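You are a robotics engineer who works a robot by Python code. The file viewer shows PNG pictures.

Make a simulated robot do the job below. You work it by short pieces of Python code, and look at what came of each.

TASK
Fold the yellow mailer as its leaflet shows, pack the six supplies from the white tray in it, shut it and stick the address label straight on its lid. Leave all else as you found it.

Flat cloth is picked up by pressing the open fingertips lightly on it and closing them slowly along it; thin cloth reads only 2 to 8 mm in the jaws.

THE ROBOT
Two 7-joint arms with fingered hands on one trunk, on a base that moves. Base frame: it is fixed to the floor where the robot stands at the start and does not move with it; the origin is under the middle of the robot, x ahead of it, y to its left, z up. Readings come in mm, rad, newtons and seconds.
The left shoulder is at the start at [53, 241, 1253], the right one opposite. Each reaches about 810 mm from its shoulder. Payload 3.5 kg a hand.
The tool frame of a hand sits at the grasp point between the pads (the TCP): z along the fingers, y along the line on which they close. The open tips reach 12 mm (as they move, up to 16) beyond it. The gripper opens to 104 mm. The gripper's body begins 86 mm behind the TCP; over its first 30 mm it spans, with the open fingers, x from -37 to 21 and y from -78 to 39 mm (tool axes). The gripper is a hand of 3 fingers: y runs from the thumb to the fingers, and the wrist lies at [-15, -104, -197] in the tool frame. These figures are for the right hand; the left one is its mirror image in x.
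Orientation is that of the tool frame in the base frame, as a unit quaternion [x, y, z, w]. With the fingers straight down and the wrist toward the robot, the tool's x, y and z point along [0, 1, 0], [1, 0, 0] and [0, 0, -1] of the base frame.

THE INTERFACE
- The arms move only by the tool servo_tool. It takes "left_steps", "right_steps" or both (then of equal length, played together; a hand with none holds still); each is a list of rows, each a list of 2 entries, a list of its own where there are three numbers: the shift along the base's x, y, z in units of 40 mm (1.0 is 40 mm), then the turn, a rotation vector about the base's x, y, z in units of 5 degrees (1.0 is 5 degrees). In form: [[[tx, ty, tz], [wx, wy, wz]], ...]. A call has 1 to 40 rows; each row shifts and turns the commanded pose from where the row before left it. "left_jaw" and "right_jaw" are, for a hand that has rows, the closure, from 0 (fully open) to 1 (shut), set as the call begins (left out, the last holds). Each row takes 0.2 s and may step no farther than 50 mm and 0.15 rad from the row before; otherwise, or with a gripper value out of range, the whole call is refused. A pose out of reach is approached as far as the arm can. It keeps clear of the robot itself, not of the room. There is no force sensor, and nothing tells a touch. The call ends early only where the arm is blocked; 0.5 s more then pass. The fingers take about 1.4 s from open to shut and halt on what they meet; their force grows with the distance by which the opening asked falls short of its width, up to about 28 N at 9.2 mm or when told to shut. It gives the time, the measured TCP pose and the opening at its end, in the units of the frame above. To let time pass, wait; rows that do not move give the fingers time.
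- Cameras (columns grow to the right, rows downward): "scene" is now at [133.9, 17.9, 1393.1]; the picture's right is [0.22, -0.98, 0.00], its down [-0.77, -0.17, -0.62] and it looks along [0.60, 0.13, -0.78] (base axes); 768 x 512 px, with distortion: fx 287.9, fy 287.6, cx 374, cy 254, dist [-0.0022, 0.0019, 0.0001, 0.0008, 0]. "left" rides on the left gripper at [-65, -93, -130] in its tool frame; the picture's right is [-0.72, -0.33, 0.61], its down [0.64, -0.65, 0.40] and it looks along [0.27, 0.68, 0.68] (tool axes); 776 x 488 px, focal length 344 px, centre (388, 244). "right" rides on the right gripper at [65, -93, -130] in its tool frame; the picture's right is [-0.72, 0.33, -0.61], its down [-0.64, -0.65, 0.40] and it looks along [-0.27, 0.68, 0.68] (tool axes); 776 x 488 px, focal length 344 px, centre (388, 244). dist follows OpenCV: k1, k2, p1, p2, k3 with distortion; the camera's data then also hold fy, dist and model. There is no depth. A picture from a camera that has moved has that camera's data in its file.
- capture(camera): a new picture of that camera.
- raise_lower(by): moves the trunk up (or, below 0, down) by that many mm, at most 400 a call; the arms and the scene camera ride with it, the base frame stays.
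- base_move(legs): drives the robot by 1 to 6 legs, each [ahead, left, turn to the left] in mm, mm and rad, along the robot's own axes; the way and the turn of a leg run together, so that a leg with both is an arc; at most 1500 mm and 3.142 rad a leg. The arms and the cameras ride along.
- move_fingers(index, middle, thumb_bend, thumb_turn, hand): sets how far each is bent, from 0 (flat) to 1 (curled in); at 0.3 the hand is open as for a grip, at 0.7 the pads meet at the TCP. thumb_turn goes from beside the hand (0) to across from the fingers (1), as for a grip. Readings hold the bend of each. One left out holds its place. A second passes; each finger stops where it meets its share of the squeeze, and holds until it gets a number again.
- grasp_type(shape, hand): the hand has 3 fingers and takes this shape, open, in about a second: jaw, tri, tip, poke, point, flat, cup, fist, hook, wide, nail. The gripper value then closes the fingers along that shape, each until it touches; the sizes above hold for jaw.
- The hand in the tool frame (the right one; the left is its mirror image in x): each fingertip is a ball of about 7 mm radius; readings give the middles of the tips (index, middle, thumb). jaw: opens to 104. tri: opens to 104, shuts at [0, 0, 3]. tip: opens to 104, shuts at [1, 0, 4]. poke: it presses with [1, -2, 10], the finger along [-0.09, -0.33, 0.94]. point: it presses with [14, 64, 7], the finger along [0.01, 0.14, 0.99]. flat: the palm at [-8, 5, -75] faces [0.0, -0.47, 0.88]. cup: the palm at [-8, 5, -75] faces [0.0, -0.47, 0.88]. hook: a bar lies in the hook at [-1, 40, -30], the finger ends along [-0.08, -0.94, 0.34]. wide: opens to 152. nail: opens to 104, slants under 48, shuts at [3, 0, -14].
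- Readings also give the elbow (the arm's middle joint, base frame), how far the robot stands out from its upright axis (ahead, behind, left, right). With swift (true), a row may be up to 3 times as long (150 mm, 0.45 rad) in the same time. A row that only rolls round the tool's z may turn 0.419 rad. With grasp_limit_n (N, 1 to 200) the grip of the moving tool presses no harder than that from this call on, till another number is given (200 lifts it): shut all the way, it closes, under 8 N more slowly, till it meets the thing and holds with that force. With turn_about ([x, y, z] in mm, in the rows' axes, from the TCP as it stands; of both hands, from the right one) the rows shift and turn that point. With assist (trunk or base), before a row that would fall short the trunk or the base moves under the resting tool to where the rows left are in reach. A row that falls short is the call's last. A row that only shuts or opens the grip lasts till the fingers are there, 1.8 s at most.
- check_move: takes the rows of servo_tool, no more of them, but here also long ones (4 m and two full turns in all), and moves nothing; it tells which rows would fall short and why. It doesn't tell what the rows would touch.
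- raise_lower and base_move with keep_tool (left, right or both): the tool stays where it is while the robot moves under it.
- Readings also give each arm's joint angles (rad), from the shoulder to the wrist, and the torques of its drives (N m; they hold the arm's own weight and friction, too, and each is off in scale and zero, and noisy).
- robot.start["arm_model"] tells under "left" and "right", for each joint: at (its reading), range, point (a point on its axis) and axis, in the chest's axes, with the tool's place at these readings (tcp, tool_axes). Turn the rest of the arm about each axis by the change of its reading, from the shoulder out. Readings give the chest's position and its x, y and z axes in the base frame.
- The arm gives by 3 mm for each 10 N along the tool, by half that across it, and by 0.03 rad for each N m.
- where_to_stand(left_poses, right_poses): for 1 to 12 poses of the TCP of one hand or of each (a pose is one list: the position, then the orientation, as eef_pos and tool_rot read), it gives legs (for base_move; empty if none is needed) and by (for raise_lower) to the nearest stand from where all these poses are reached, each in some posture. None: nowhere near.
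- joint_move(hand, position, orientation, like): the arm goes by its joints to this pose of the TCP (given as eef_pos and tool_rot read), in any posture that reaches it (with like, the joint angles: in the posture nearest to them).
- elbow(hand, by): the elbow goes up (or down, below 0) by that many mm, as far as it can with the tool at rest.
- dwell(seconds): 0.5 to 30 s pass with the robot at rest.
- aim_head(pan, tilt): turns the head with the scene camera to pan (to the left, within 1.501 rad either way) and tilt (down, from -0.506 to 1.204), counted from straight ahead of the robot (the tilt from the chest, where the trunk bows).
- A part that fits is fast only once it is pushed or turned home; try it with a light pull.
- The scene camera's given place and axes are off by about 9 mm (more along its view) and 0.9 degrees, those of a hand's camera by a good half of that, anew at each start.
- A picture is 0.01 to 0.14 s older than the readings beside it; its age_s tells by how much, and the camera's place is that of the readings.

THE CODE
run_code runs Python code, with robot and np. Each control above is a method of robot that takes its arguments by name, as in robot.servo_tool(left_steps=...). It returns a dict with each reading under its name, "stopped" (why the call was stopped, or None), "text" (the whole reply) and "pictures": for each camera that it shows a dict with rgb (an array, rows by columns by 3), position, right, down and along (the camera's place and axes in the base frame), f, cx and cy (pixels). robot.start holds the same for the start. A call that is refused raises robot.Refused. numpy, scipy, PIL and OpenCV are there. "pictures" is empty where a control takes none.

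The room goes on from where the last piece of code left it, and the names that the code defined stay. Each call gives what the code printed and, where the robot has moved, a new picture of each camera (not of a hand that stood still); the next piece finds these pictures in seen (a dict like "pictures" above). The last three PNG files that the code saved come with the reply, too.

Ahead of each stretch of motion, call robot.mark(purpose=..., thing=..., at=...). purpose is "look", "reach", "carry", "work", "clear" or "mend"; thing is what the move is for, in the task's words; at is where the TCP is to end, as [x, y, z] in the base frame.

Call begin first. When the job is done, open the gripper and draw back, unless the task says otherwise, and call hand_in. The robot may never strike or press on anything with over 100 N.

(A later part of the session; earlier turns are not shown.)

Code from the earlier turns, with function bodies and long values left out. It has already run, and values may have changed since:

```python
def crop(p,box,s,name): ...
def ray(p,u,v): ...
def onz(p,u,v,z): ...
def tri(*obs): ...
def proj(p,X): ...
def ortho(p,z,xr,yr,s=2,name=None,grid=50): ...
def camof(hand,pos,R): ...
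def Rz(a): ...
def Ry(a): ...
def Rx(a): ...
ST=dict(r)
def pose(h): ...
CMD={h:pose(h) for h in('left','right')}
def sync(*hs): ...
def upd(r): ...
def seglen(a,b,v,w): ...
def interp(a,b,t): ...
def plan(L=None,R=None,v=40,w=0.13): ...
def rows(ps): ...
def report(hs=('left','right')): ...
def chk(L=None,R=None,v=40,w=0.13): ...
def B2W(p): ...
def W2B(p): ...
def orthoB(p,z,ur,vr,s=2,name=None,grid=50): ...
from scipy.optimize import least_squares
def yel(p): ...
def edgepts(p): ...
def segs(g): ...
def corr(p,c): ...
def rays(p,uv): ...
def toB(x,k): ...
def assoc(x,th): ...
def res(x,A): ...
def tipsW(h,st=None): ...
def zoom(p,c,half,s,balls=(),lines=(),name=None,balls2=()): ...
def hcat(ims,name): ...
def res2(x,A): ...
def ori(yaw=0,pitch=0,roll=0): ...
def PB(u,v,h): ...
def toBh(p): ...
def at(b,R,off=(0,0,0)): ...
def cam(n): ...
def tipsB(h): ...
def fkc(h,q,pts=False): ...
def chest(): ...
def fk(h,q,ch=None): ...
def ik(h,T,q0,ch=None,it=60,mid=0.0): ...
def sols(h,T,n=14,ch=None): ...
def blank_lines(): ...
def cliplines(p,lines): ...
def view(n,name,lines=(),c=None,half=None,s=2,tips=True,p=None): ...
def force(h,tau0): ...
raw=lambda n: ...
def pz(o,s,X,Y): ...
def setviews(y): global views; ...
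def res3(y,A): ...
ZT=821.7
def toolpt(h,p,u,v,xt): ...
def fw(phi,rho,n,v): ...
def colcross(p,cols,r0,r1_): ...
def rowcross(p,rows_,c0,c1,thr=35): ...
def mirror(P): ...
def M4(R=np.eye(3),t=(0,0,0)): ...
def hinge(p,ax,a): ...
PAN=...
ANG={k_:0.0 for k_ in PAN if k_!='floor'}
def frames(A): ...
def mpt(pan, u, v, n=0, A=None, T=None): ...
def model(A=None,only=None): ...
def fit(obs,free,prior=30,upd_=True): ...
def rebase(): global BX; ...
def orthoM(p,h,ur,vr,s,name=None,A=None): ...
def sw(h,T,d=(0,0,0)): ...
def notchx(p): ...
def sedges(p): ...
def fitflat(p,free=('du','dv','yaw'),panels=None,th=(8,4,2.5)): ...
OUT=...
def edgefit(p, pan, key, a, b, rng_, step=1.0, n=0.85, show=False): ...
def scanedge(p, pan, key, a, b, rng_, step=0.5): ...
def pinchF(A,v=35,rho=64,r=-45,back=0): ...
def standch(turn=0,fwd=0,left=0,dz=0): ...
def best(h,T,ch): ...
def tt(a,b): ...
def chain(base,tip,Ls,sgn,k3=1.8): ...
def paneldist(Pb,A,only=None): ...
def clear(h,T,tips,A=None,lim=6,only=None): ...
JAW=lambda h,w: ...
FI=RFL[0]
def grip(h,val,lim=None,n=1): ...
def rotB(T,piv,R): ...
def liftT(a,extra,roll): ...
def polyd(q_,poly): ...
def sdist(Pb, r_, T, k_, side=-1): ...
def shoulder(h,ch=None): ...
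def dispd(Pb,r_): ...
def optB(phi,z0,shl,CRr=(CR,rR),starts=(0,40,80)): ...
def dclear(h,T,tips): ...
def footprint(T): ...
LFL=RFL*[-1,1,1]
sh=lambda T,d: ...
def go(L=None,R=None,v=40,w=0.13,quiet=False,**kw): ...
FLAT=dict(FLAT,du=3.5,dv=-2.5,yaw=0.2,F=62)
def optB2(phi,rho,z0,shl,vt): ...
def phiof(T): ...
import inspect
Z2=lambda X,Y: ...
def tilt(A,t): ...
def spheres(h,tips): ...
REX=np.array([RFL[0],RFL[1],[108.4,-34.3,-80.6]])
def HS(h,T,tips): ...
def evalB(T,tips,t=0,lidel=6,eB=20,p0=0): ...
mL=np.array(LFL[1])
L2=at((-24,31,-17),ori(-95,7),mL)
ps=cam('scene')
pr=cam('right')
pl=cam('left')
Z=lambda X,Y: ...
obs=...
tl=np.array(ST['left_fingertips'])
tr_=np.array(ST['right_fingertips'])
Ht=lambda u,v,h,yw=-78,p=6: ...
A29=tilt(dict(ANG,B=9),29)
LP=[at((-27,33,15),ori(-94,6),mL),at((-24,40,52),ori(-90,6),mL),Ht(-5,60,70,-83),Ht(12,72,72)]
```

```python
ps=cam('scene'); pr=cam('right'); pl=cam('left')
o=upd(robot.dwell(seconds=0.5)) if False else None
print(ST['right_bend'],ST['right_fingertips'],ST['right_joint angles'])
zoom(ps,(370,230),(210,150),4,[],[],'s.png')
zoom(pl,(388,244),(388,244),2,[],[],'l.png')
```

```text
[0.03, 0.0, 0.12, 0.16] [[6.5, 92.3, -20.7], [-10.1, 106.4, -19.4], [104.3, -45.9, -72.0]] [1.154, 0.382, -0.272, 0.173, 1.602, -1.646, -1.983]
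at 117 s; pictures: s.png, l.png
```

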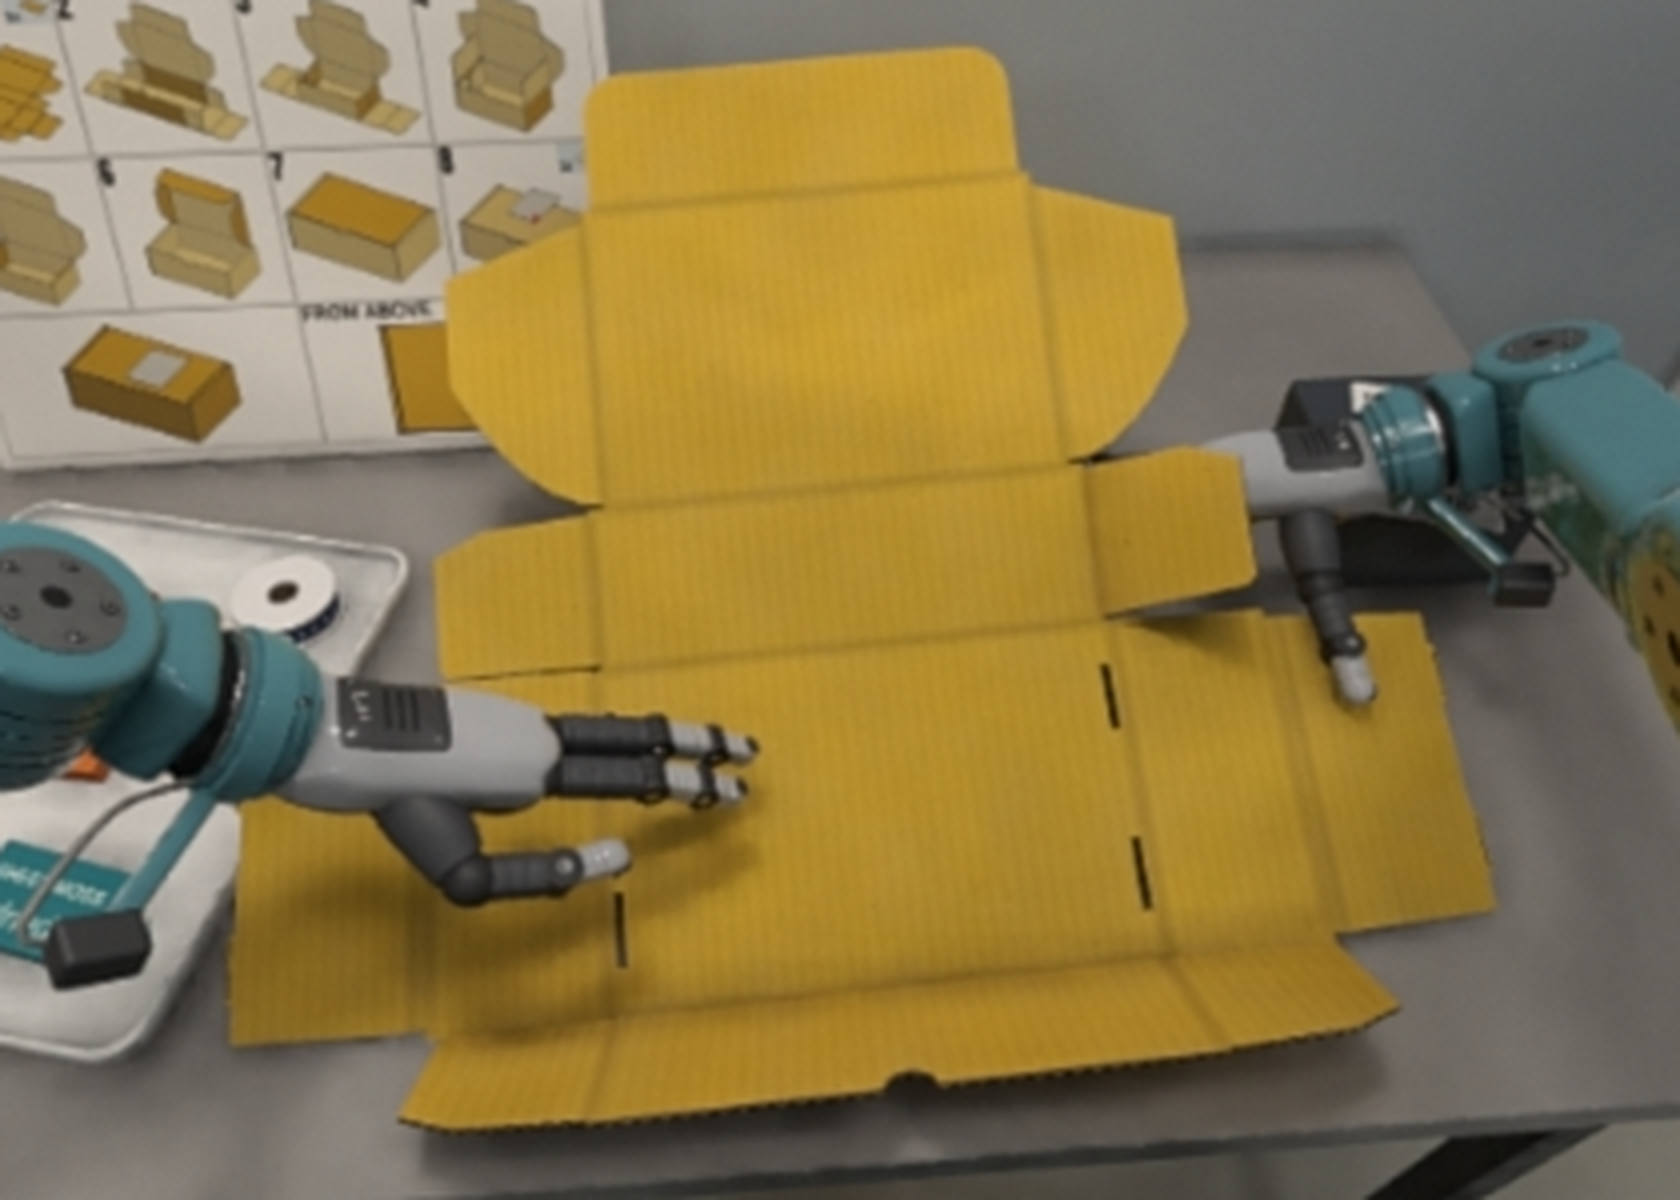

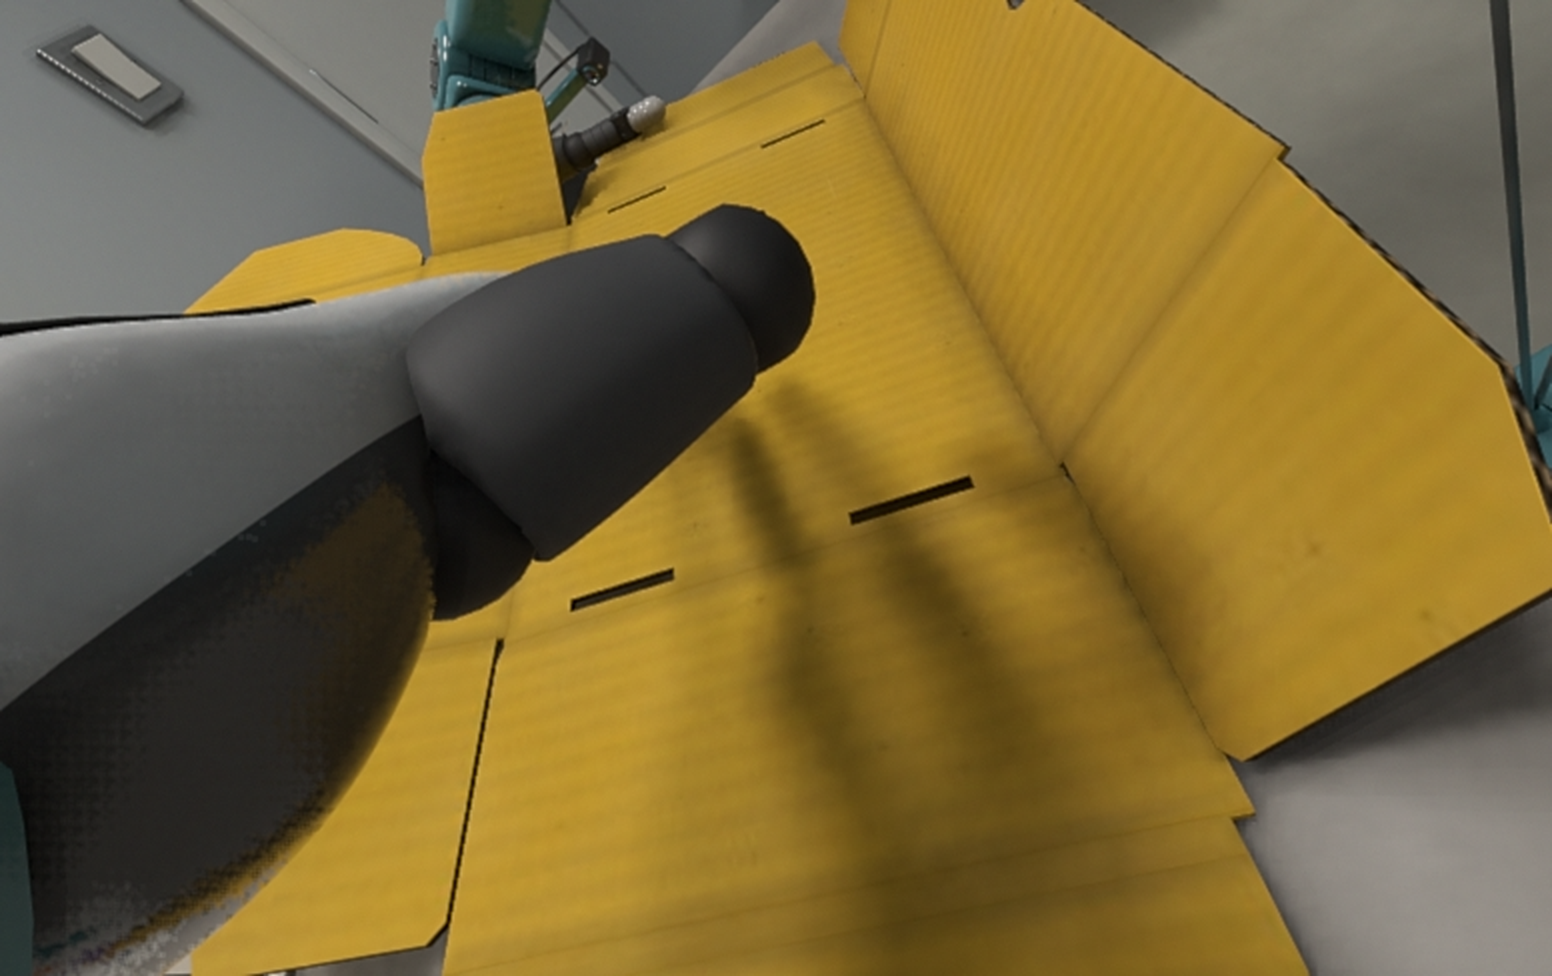

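```python
obs=[(ps,Z(1104,664),('floor',62,-124)),(ps,Z(1115,728),('floor',27.5,-124)),(ps,Z(1136,838),('floor',-27.5,-124)),(ps,Z(1148,909),('floor',-62,-124)),
(ps,Z(618,893),('floor',-27.5,124)),(ps,Z(623,967),('floor',-62,124)),(ps,Z(232,1046),('Il',-79,302)),(ps,Z(1495,911),('Ir',-79,-302)),(ps,Z(1421,612),('Ir',79,-302)),
(ps,Z(446,283),('Wl',300,193.5)),(ps,Z(1172,218),('Wr',300,-193.5)),
(ps,Z(602,504),('lid',168,120)),(ps,Z(1070,461),('lid',168,-120)),(ps,Z(434,558),('eBl',149,208)),(ps,Z(397,1120),('eFl',-149,208)),(ps,Z(1400,1006),('eFr',-149,-208)),(ps,Z(1241,455),('eBr',149,-208)),(ps,Z(1256,580),('eBr',91,-208))]
obs+=[(pl,Z2(571,605),('floor',62,124)),(pl,Z2(674,574),('floor',27.5,124)),(pl,Z2(850,518),('floor',-27.5,124)),(pl,Z2(972,482),('floor',-62,124)),(pl,Z2(609,211),('floor',62,-124)),(pl,Z2(824,121),('floor',-62,-124)),(pl,Z2(1255,814),('Sl',-86,215)),(pl,Z2(815,42),('Ir',-79,-302))]
fit(obs,['du','dv','dh','yaw','tp','tr','B','lid','F','eBr','Sl','Sr'],prior=60)
for k_ in [('floor',-85,131),('floor',-85,-131),('floor',85,131),('floor',85,-131),('Il',-79,302),('Il',79,302),('Ir',79,-302),('Wl',300,193),('tuck',409,0)]: print(k_,mpt(*k_).round())
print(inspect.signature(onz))
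for X,Y in [(410,570),(335,700),(180,985),(110,1060),(60,500)]: print('tray',toBh(np.array(onz(ps,Z(X,Y),ZT+20))[None]).round())
tr_=np.array(ST['right_fingertips']); print(clear('right',pose('right'),tr_,lim=10))
```

```text
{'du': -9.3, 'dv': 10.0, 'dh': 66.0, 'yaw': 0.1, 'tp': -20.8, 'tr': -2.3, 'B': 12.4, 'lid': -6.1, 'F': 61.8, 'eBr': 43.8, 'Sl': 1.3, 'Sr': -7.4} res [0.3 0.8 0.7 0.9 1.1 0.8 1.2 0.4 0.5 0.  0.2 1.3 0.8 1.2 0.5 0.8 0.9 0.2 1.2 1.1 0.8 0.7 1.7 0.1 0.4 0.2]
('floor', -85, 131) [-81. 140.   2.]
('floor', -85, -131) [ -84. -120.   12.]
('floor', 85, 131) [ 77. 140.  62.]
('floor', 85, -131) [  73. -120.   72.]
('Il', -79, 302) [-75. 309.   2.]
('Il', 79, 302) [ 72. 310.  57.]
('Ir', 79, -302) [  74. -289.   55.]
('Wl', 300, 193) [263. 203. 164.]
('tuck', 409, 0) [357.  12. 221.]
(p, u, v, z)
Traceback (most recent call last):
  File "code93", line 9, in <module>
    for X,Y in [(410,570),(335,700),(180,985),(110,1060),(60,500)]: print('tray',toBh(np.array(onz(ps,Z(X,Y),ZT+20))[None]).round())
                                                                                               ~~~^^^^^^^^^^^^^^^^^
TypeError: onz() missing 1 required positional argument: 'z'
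at 117 s; pictures: none, as the robot has not moved
```

```python
for X,Y in [(410,570),(335,700),(180,985),(110,1060),(60,500)]: print('tray',toBh(np.array(onz(ps,*Z(X,Y),ZT+20))[None]).round())
sync('right'); print(toBh((CMD['right'][0]+CMD['right'][1]@FI)[None]))
RP=[((130,-95,96),ori(85,32)),((122,-92,122),ori(87,34)),((105,-88,150),ori(91,34)),((75,-80,168),ori(95,30)),((45,-55,162),ori(96,24))]
ph=0
for (b,R) in RP:
    T=at(b,R,FI); ph,who,A=evalB(T,REX,0,lidel=6 if np.hypot(b[0]-85,b[2])>100 else 0,eB=20 if b[0]>70 else 5,p0=max(0,ph-5))
    print(b,ph,who,clear('right',T,REX,A,lim=8),dclear('right',T,REX),sw('right',T)[0])
LP=[Ht(13,72,35),Ht(16,72,8),Ht(18,72,-10)]
o=chk(L=LP,R=[None]+[at(b,R,FI) for b,R in RP],v=15)
```

```text
tray [[201. 259.  20.]]
tray [[108. 287.  20.]]
tray [[-49. 331.  20.]]
tray [[-81. 353.  20.]]
tray [[285. 480.  20.]]
[[129.96 -92.22  92.09]]
(130, -95, 96) 71.0 idx2 {'lid': ('idx2', 0.2), 'Wr': ('idx1', -5.6)} ('wrist', 13.9) 576
(122, -92, 122) 76.5 idx2 {'lid': ('idx2', 0.5), 'Wr': ('palm', -4.5)} ('wrist', 30.9) 570
(105, -88, 150) 83.0 idx2 {'lid': ('idx2', 0.4), 'Wr': ('palm', -1.9)} ('wrist', 58.9) 559
(75, -80, 168) 93.0 idx3 {'lid': ('idx3', 0.2), 'Wr': ('idx1', 4.2)} ('wrist', 92.7) 532
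(45, -55, 162) 104.0 idx3 {'lid': ('idx3', 1.4), 'Wr': ('th1', -9.3)} ('wrist', 110.7) 493
every row is in reach
left fingertips at the last pose, as now bent (base frame): [[521.0, 341.0, 817.0], [544.0, 334.0, 813.0], [485.0, 393.0, 836.0]]
right fingertips at the last pose, as now bent (base frame): [[570.0, 204.0, 979.0], [587.0, 218.0, 982.0], [479.0, 49.0, 966.0]]
at 117 s; pictures: scene
```

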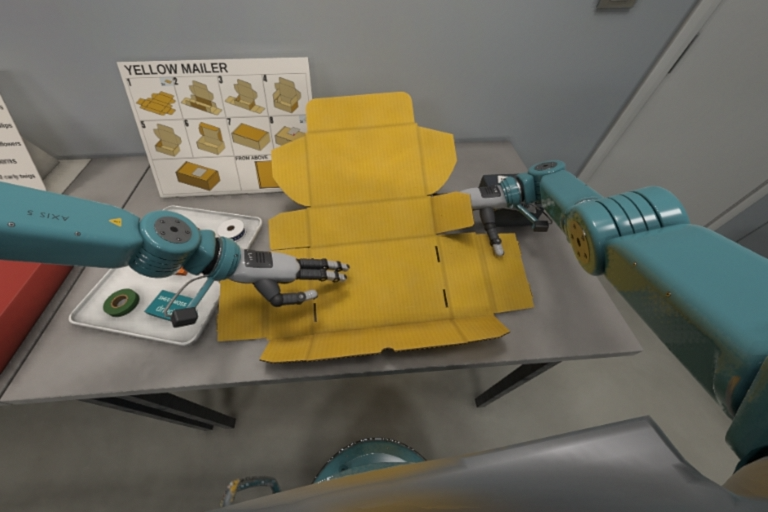

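```python
RR=[None,at((123,-92,100),ori(88,33),FI),at((113,-90,124),ori(91,34),FI)]
print([sw('right',T)[0] for T in RR[1:]])
robot.mark(purpose='work',thing='yellow mailer: fold the back wall up',at=[float(x) for x in RR[-1][0]])
o=go(L=[Ht(13,70,32),Ht(16,68,4),Ht(17,68,-10)],R=RR,v=14,w=0.07)
print(tipsB('left'),tipsB('right'),ST['right_bend'])
```

```text
[582, 576]
left [518.2 427.9 791.4] err [ 0.9 -2.3  9.6] rot err [-2.9 -1.1 -0.4] w 50.8 q [1.651, 0.588, -2.321, 1.691, -0.278, 0.162, 1.497]
right [639.2 102.2 868.8] err [ 0.6  2.5 -1.7] rot err [ 0.7  0.4 -0.3] w 165.5 q [1.047, 0.436, -0.314, 0.463, 1.733, -1.707, -1.82]
[[ -7.6  72.2  10.1]
 [ 17.9  65.2   6.3]
 [-45.8 123.3  26. ]] [[ 120.5  -88.7  118.7]
 [ 135.3  -77.5  123.5]
 [  32.3 -235.9   61. ]] [0.02, 0.0, 0.17, 0.32]
at 120 s; pictures: scene, right, left
```

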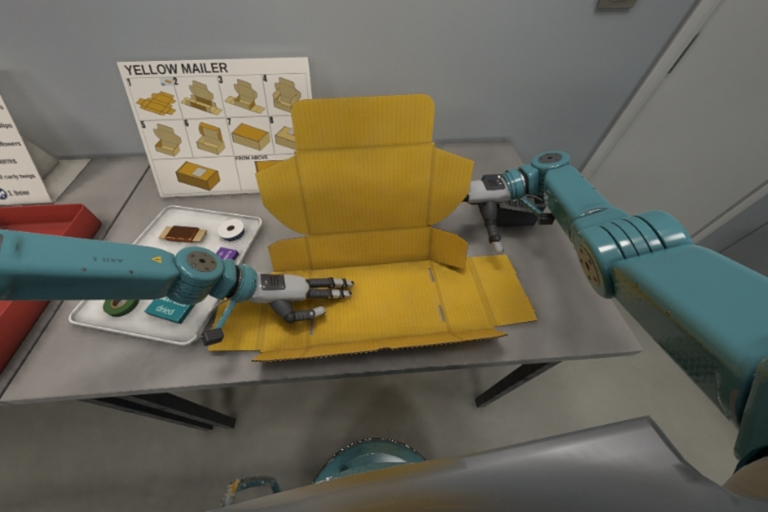

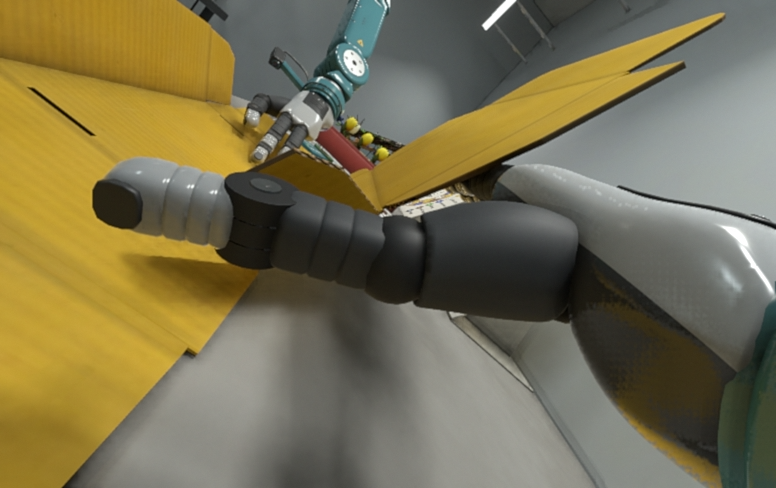

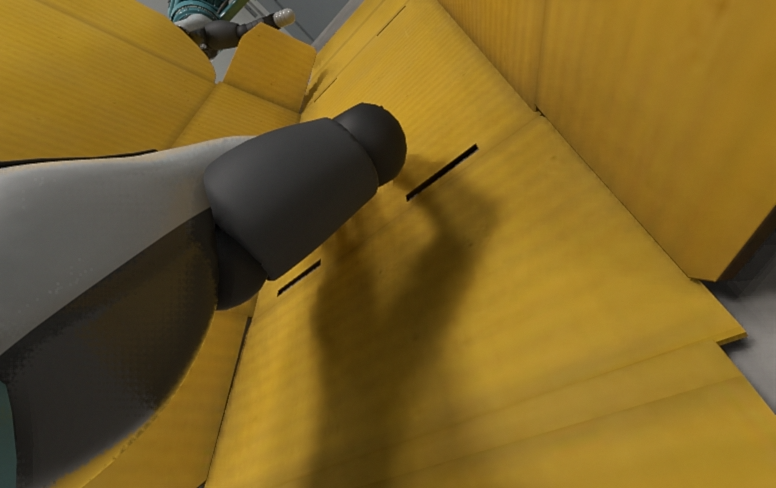

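```python
ps=cam('scene'); pr=cam('right'); pl=cam('left')
zoom(ps,(370,230),(210,150),4,[],[],'s.png')
def fitedges(pics,free,th=(10,5,2.5),panels=None,prior=40):
    Es=[edgepts(p) for p in pics]; z=np.array([ANG[k_] for k_ in free]); z0=z.copy()
    def dd(z):
        A=dict(ANG); A.update(zip(free,z)); T=frames(A); S3=[]
        for k_,P in PAN.items():
            if k_=='floor' or (panels and k_ not in panels): continue
            Q=np.array([PB(*mpt(k_,u,v,T=T)) for u,v in P+P[:1]]); S3+=[(Q[i],Q[i+1]) for i in range(len(P)) if (k_,i) in OUT]
        S3=np.array(S3); out=[]
        for p,E in zip(pics,Es):
            ok=(((S3-p['position'])@p['along'])>25).all(1); S=proj(p,S3[ok].reshape(-1,3)).reshape(-1,2,2)
            d=S[:,1]-S[:,0]; rel=E[:,None]-S[None,:,0]; t=np.clip((rel*d).sum(-1)/np.maximum((d*d).sum(-1),1e-6),0,1)
            out.append(np.linalg.norm(rel-t[...,None]*d,axis=-1).min(1))
        return np.concatenate(out)
    for t_ in th:
        ok=dd(z)<t_; z=least_squares(lambda z:np.r_[dd(z)[ok],(z-z0)/prior],z,loss='soft_l1',f_scale=0.7).x
    ANG.update(zip(free,map(float,z))); print({k_:round(ANG[k_],1) for k_ in free},ok.sum(),len(ok),round(float(np.median(dd(z)[ok])),2))
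print(ST['right_bend'],robot.capture(camera='right').get('right_bend'))
```

```text
[0.02, 0.0, 0.17, 0.32] None
at 120 s; pictures: s.png
```

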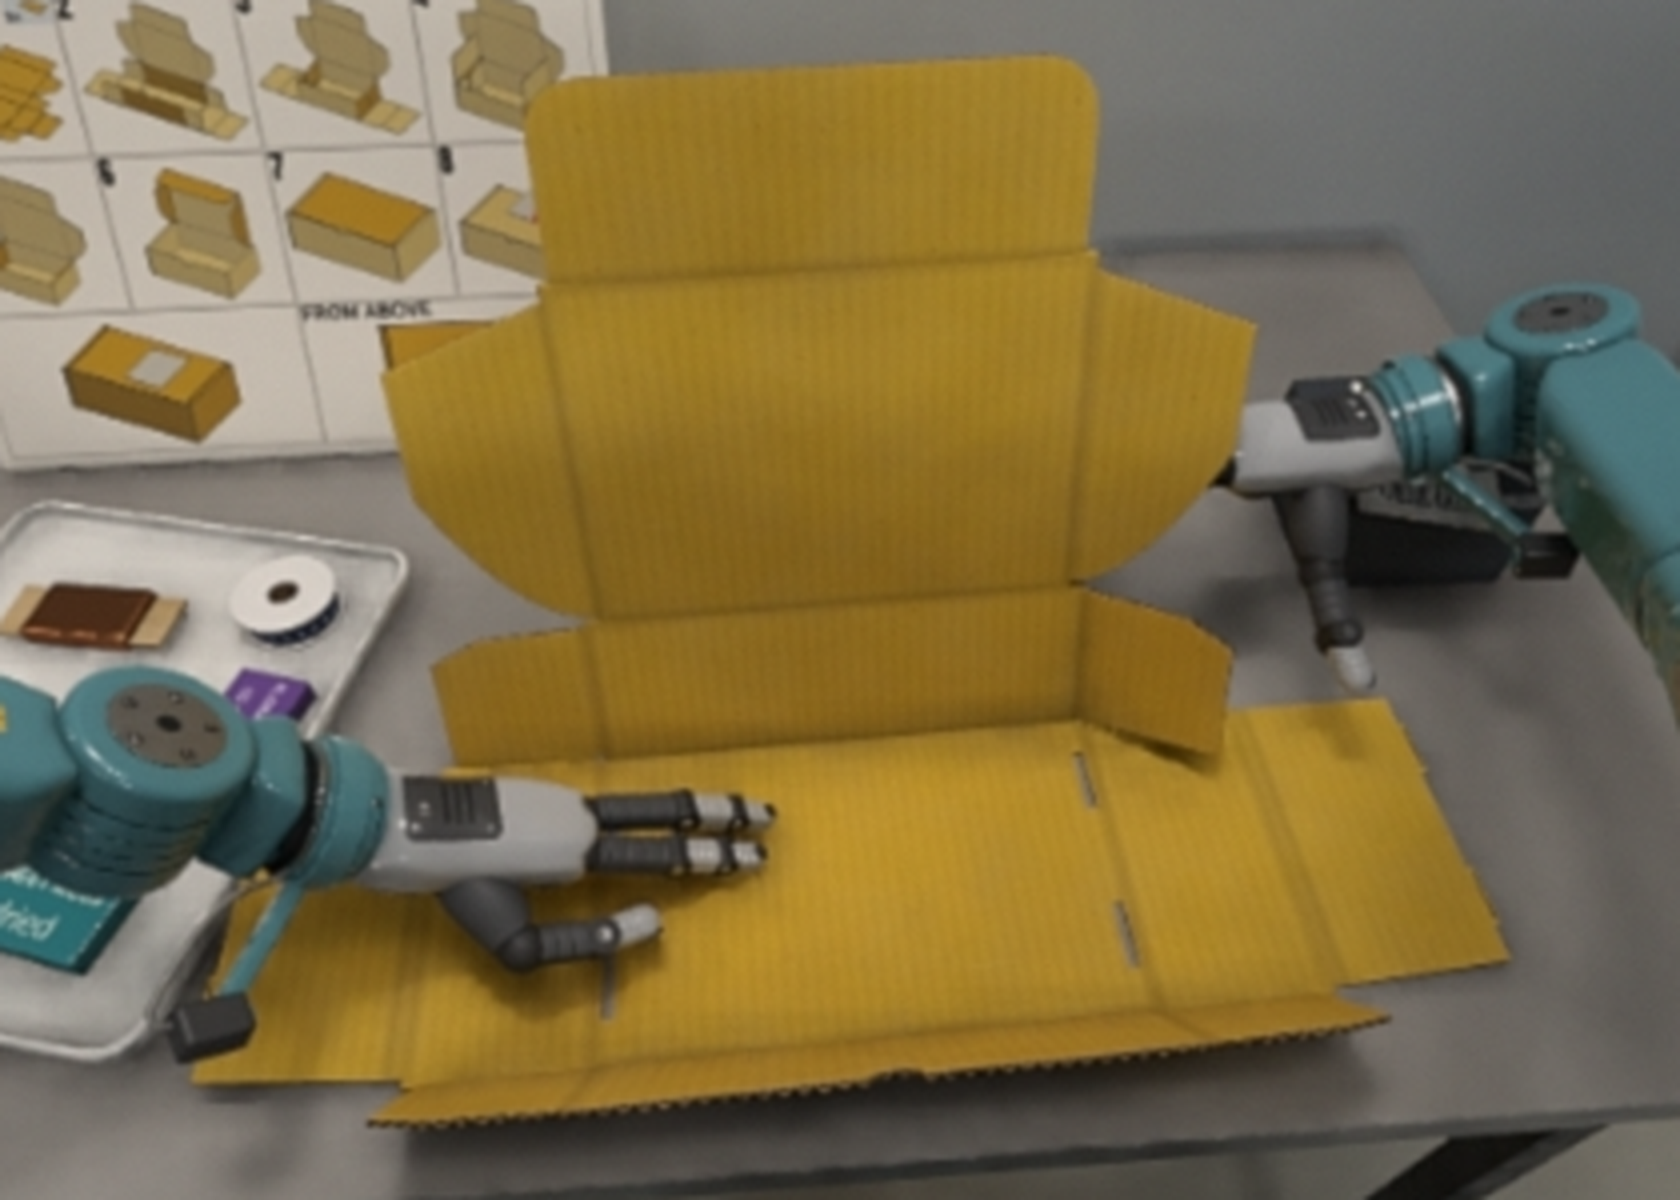

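```python
obs=[(ps,Z(1078,752),('floor',62,-124)),(ps,Z(1092,808),('floor',27.5,-124)),(ps,Z(1119,902),('floor',-27.5,-124)),(ps,Z(1136,968),('floor',-62,-124)),
(ps,Z(607,1018),('floor',-62,124)),(ps,Z(190,1081),('Il',-79,302)),(ps,Z(1511,959),('Ir',-79,-302)),(ps,Z(1383,698),('Ir',79,-302)),
(ps,Z(382,376),('Wl',300,193.5)),(ps,Z(1258,326),('Wr',300,-193.5)),(ps,Z(540,288),('lid',332,120)),(ps,Z(1096,252),('lid',332,-120)),
(ps,Z(594,620),('lid',168,120)),(ps,Z(1072,582),('lid',168,-120)),(ps,Z(431,665),('eBl',149,208)),(ps,Z(364,1123),('eFl',-149,208)),(ps,Z(1393,1019),('eFr',-149,-208)),(ps,Z(1234,655),('eBr',149,-208)),(ps,Z(1222,748),('eBr',91,-208))]
ANG.update(tp=0,tr=0,dh=0,du=0,B=70,lid=0,Sr=0,Sl=0,eBr=25)
fit(obs,['du','dv','yaw','B','lid','F','eBr','Sl','Wr','tuck'],prior=60)
view('scene','s.png',model(),c=(370,230),half=(210,170),s=3,p=ps)
view('right','r.png',model(),p=pr)
tr_=np.array(ST['right_fingertips']); print(clear('right',pose('right'),tr_,lim=10))
```

```text
{'du': -18.0, 'dv': 17.4, 'yaw': -0.5, 'B': 68.7, 'lid': 3.0, 'F': 58.9, 'eBr': 38.3, 'Sl': 6.2, 'Wr': 9.1, 'tuck': 0.0} res [0.2 0.3 0.5 0.5 1.  0.1 1.1 0.7 0.9 0.1 0.3 0.6 1.7 0.6 0.7 1.  0.4 0.7 0.6]
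{'lid': ('idx2', -1.8), 'Wr': ('idx1', -2.9)}
at 120 s; pictures: s.png, r.png
```

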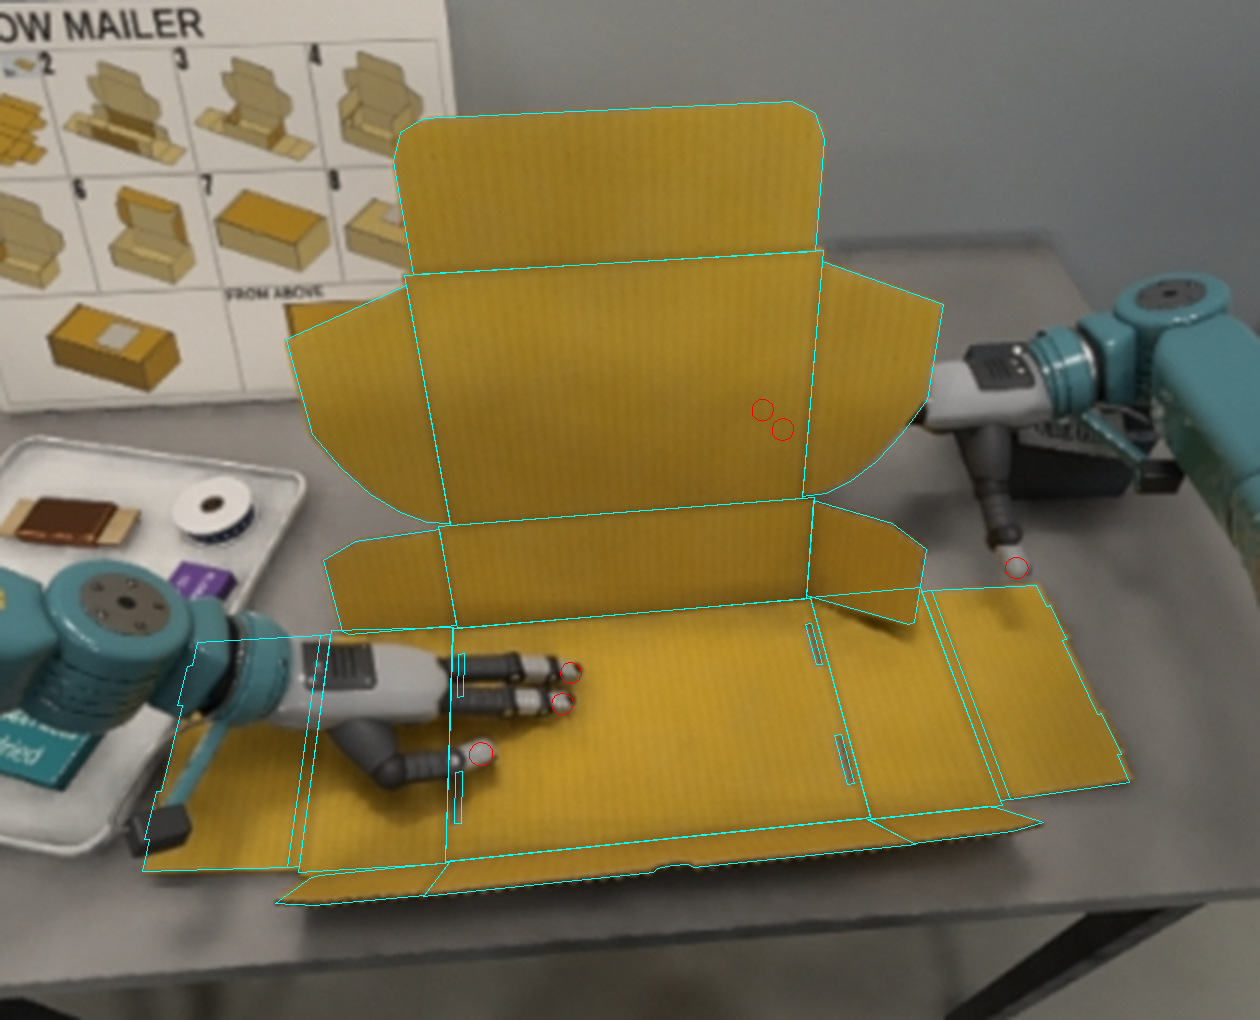

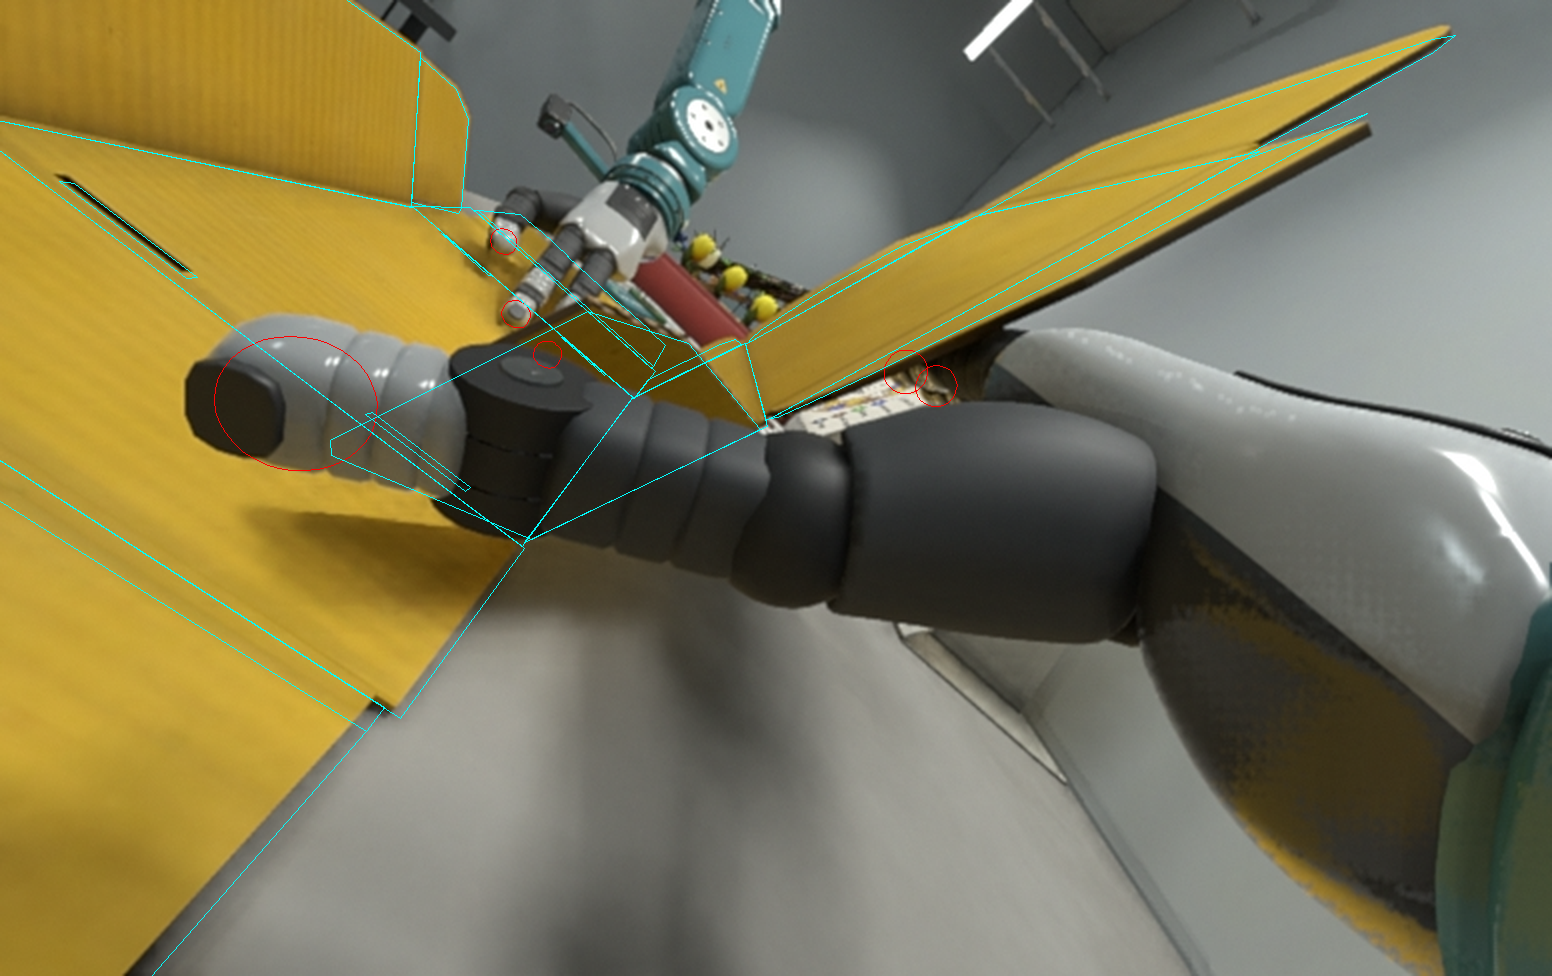

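```python
rebase()
print(tipsB('left'),tipsB('right'))
tipL=toBh((CMD['left'][0]+CMD['left'][1]@mL)[None])[0]; print('cmd mid tip',tipL)
tl=np.array(ST['left_fingertips']); print(tl)
act=tipsB('left')[1]
for yw,p,rl in[(-77.5,9,0),(-68,12,0),(-62,12,0),(-62,16,0),(-68,14,-10),(-68,14,10),(-55,12,0)]:
    T=at((act[0],act[1],9),ori(yw,p,rl),tl[1]); N,Pb,r_=HS('left',T,tl)
    print(yw,p,rl,'cam',Pb[N=='cam'][-2].round(),'thumb',Pb[N=='th3'][-1].round(),'idx',Pb[N=='idx3'][-1].round(),sw('left',T)[0])
    for ph in(120,125,130,135): print('   ',ph,{k_:v_ for k_,v_ in clear('left',T,tl,dict(ANG,B=ph,lid=3),lim=5).items() if k_ not in('floor','table')})
for X,Y in [(420,1185),(1600,1110)]: print('edge',toBh(np.array(onz(ps,*Z(X,Y),ZT))[None]).round())
```

```text
{'o': array([505.54, 281.61,   0.  ]), 'a': np.float64(-3.73568323351159)}
[[ 10.   54.8  10.1]
 [ 35.5  48.    6.3]
 [-28.7 105.6  26. ]] [[ 139.4 -104.9  118.7]
 [ 154.1  -93.7  123.5]
 [  52.5 -252.9   61. ]]
cmd mid tip [ 34.57  50.85 -10.  ]
[[-12.1  96.6 -25.7]
 [ 11.4 107.8 -19.8]
 [-39.1  42.1 -50.7]]
-77.5 9 0 cam [-87. 243.  93.] thumb [-29. 105.  29.] idx [10. 55. 13.] 426
    120 {'Wl': ('wrist', 4.9)}
    125 {'Wl': ('palm', -2.2)}
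    130 {'B': ('mid1', 4.4), 'lid': ('mid1', 4.3), 'eBl': ('palm', 1.7), 'Wl': ('palm', -9.7)}
    135 {'B': ('mid1', -2.8), 'lid': ('mid1', -3.0), 'eBl': ('palm', -1.4), 'Wl': ('palm', -16.1)}
-68 12 0 cam [-119.  224.   82.] thumb [-38.  95.  26.] idx [ 9. 50. 12.] 399
    120 {}
    125 {}
    130 {'Wl': ('wrist', 1.6)}
    135 {'Wl': ('palm', -3.7)}
-62 12 0 cam [-136.  207.   82.] thumb [-42.  87.  26.] idx [ 9. 48. 12.] 381
    120 {}
    125 {}
    130 {'Wl': ('wrist', 4.6)}
    135 {'Wl': ('wrist', -5.9)}
-62 16 0 cam [-139.  211.   66.] thumb [-43.  88.  21.] idx [ 9. 48. 12.] 389
    120 {}
    125 {}
    130 {}
    135 {}
-68 14 -10 cam [-101.  237.   85.] thumb [-33.  99.  31.] idx [10. 52. 16.] 428
    120 {}
    125 {}
    130 {'Wl': ('palm', 4.0)}
    135 {'B': ('mid1', 4.0), 'lid': ('mid1', 4.1), 'eBl': ('palm', 1.9), 'Wl': ('palm', -4.2)}
-68 14 10 cam [-136.  215.   59.] thumb [-41.  91.  14.] idx [ 9. 49.  8.] 383
    120 {'eFl': ('cam', 4.7)}
    125 {'eFl': ('cam', 4.7)}
    130 {'eFl': ('cam', 4.7)}
    135 {'eFl': ('cam', 4.7), 'Wl': ('wrist', 1.5)}
-55 12 0 cam [-155.  184.   82.] thumb [-46.  77.  26.] idx [ 9. 44. 12.] 362
    120 {}
    125 {}
    130 {}
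    135 {'Wl': ('wrist', -2.2)}
edge [[-126.  202.    0.]]
edge [[-149. -310.    0.]]
at 120 s; pictures: none, as the robot has not moved
```

```python
RP=[((115,-102,155),ori(93,33)),((75,-98,168),ori(96,29,5)),((40,-95,155),ori(96,24,12)),((18,-92,122),ori(94,18,18)),((12,-92,96),ori(93,14,20)),((11,-92,80),ori(92,12,20)),
    ((13,-92,55),ori(91,8,14)),((16,-92,32),ori(90,4,6)),((18,-92,14),ori(90,2,0))]
ph=60
for (b,R) in RP:
    T=at(b,R,FI); ph,who,A=evalB(T,REX,0,lidel=5 if np.hypot(b[0]-85,b[2])>100 else 0,eB=30 if b[0]>70 else 5,p0=max(0,ph-5))
    if ph>150: A['lid']=min(0,153-ph)
    N,Pb,r_=HS('right',T,REX)
    print(b,ph,who,clear('right',T,REX,A,lim=10),dclear('right',T,REX),sw('right',T)[0],Pb[N=='th3'][-1].round(),Pb[N=='cam'][-2].round())
LH=[at((34.5,50.5,-10),ori(-72,9),mL),at((34.5,50.5,-11),ori(-64,11),mL)]
LX=[at((33,52,16),ori(-64,14),mL),at((10,110,28),ori(-68,14),mL),at((-10,190,45),ori(-75,12),mL),at((-10,245,70),ori(-80,8),mL)]
for T in LX: print(clear('left',T,LFL,dict(ANG,B=135,lid=3),lim=8),sw('left',T)[0])
o=chk(L=LH+[None]*4+LX,R=[at(b,R,FI) for b,R in RP],v=25)
```

```text
(115, -102, 155) 80.0 idx2 {'lid': ('idx2', 1.0), 'Wr': ('idx1', 0.2)} ('wrist', 68.5) 553 [  25. -248.  130.] [  72. -325.  145.]
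(75, -98, 168) 93.5 idx3 {'lid': ('idx3', 0.2), 'Wr': ('idx2', 5.8)} ('wrist', 93.7) 529 [  -1. -253.  160.] [  54. -325.  177.]
(40, -95, 155) 107.0 idx3 {'lid': ('idx3', 1.3)} ('wrist', 94.7) 510 [ -27. -254.  170.] [  33. -320.  188.]
(18, -92, 122) 120.5 idx3 {'lid': ('idx3', 1.0)} ('wrist', 81.3) 498 [ -47. -248.  160.] [  16. -312.  181.]
(12, -92, 96) 130.0 idx3 {'lid': ('idx3', 0.8)} ('wrist', 69.7) 497 [ -53. -244.  147.] [  10. -307.  170.]
(11, -92, 80) 136.0 idx3 {'B': ('mid3', 3.4), 'lid': ('idx3', 0.0)} ('wrist', 63.4) 495 [ -56. -241.  136.] [   5. -304.  162.]
(13, -92, 55) 148.5 idx3 {'B': ('mid3', 2.5), 'lid': ('idx3', 0.8)} ('wrist', 66.2) 478 [ -66. -235.  113.] [ -10. -298.  149.]
(16, -92, 32) 163.0 mid3 {'B': ('mid3', 0.4), 'lid': ('idx3', 4.4)} ('wrist', 75.6) 455 [ -75. -228.   88.] [ -27. -290.  136.]
(18, -92, 14) 179.5 mid3 {'floor': ('mid3', -0.7), 'B': ('mid3', -1.1), 'table': ('mid3', 1.0)} ('wrist', 80.0) 443 [ -79. -226.   65.] [ -37. -286.  119.]
{'floor': ('mid3', 7.0), 'B': ('mid1', 3.8), 'lid': ('mid1', 4.0), 'Wl': ('wrist', -0.4)} 385
{} 377
{} 393
{} 413
every row is in reach
left fingertips at the last pose, as now bent (base frame): [[487.0, 535.0, 896.0], [511.0, 526.0, 893.0], [454.0, 589.0, 914.0]]
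right fingertips at the last pose, as now bent (base frame): [[524.0, 186.0, 833.0], [540.0, 197.0, 831.0], [423.0, 38.0, 860.0]]
at 120 s; pictures: scene
```

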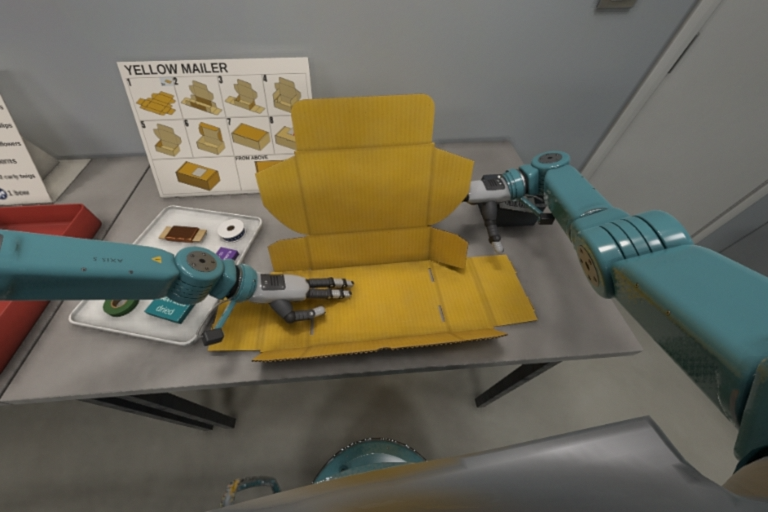

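```python
robot.mark(purpose='work',thing='yellow mailer: crease the back wall',at=[float(x) for x in at(*RP[3],FI)[0]])
upd(robot.move_fingers(index=0,middle=0,thumb_bend=0.2,thumb_turn=0,hand='right')); print(ST['right_bend'])
o=go(L=LH,R=[at(b,R,FI) for b,R in RP[:4]],v=18,w=0.08)
print(tipsB('left'),tipsB('right'),ST['right_bend'])
ANG.update(B=118,lid=5,eBr=20)
ps=view('scene','s.png',model(),c=(370,270),half=(210,170),s=3)
```

```text
[0.0, 0.0, 0.35, 0.05]
left [495.5 417.1 779. ] err [-0.2 -1.2  7.1] rot err [-2.7 -1.6 -0.3] w 51.9 q [1.475, 0.7, -2.201, 1.85, -0.297, -0.15, 1.508]
right [520.6 105.5 890.5] err [-0.   1.2  2.8] rot err [ 1.2 -0.  -1. ] w 163.8 q [0.737, 0.654, -0.401, 1.281, 1.798, -1.766, -1.189]
[[  8.6  47.9   7.5]
 [ 34.4  49.4   5.5]
 [-42.1  91.7  16.5]] [[  27.3  -91.   128.6]
 [  38.6  -78.   120.9]
 [ -45.7 -249.5  164.1]] [0.0, 0.0, 0.23, 0.05]
at 124 s; pictures: scene, right, left, s.png
```

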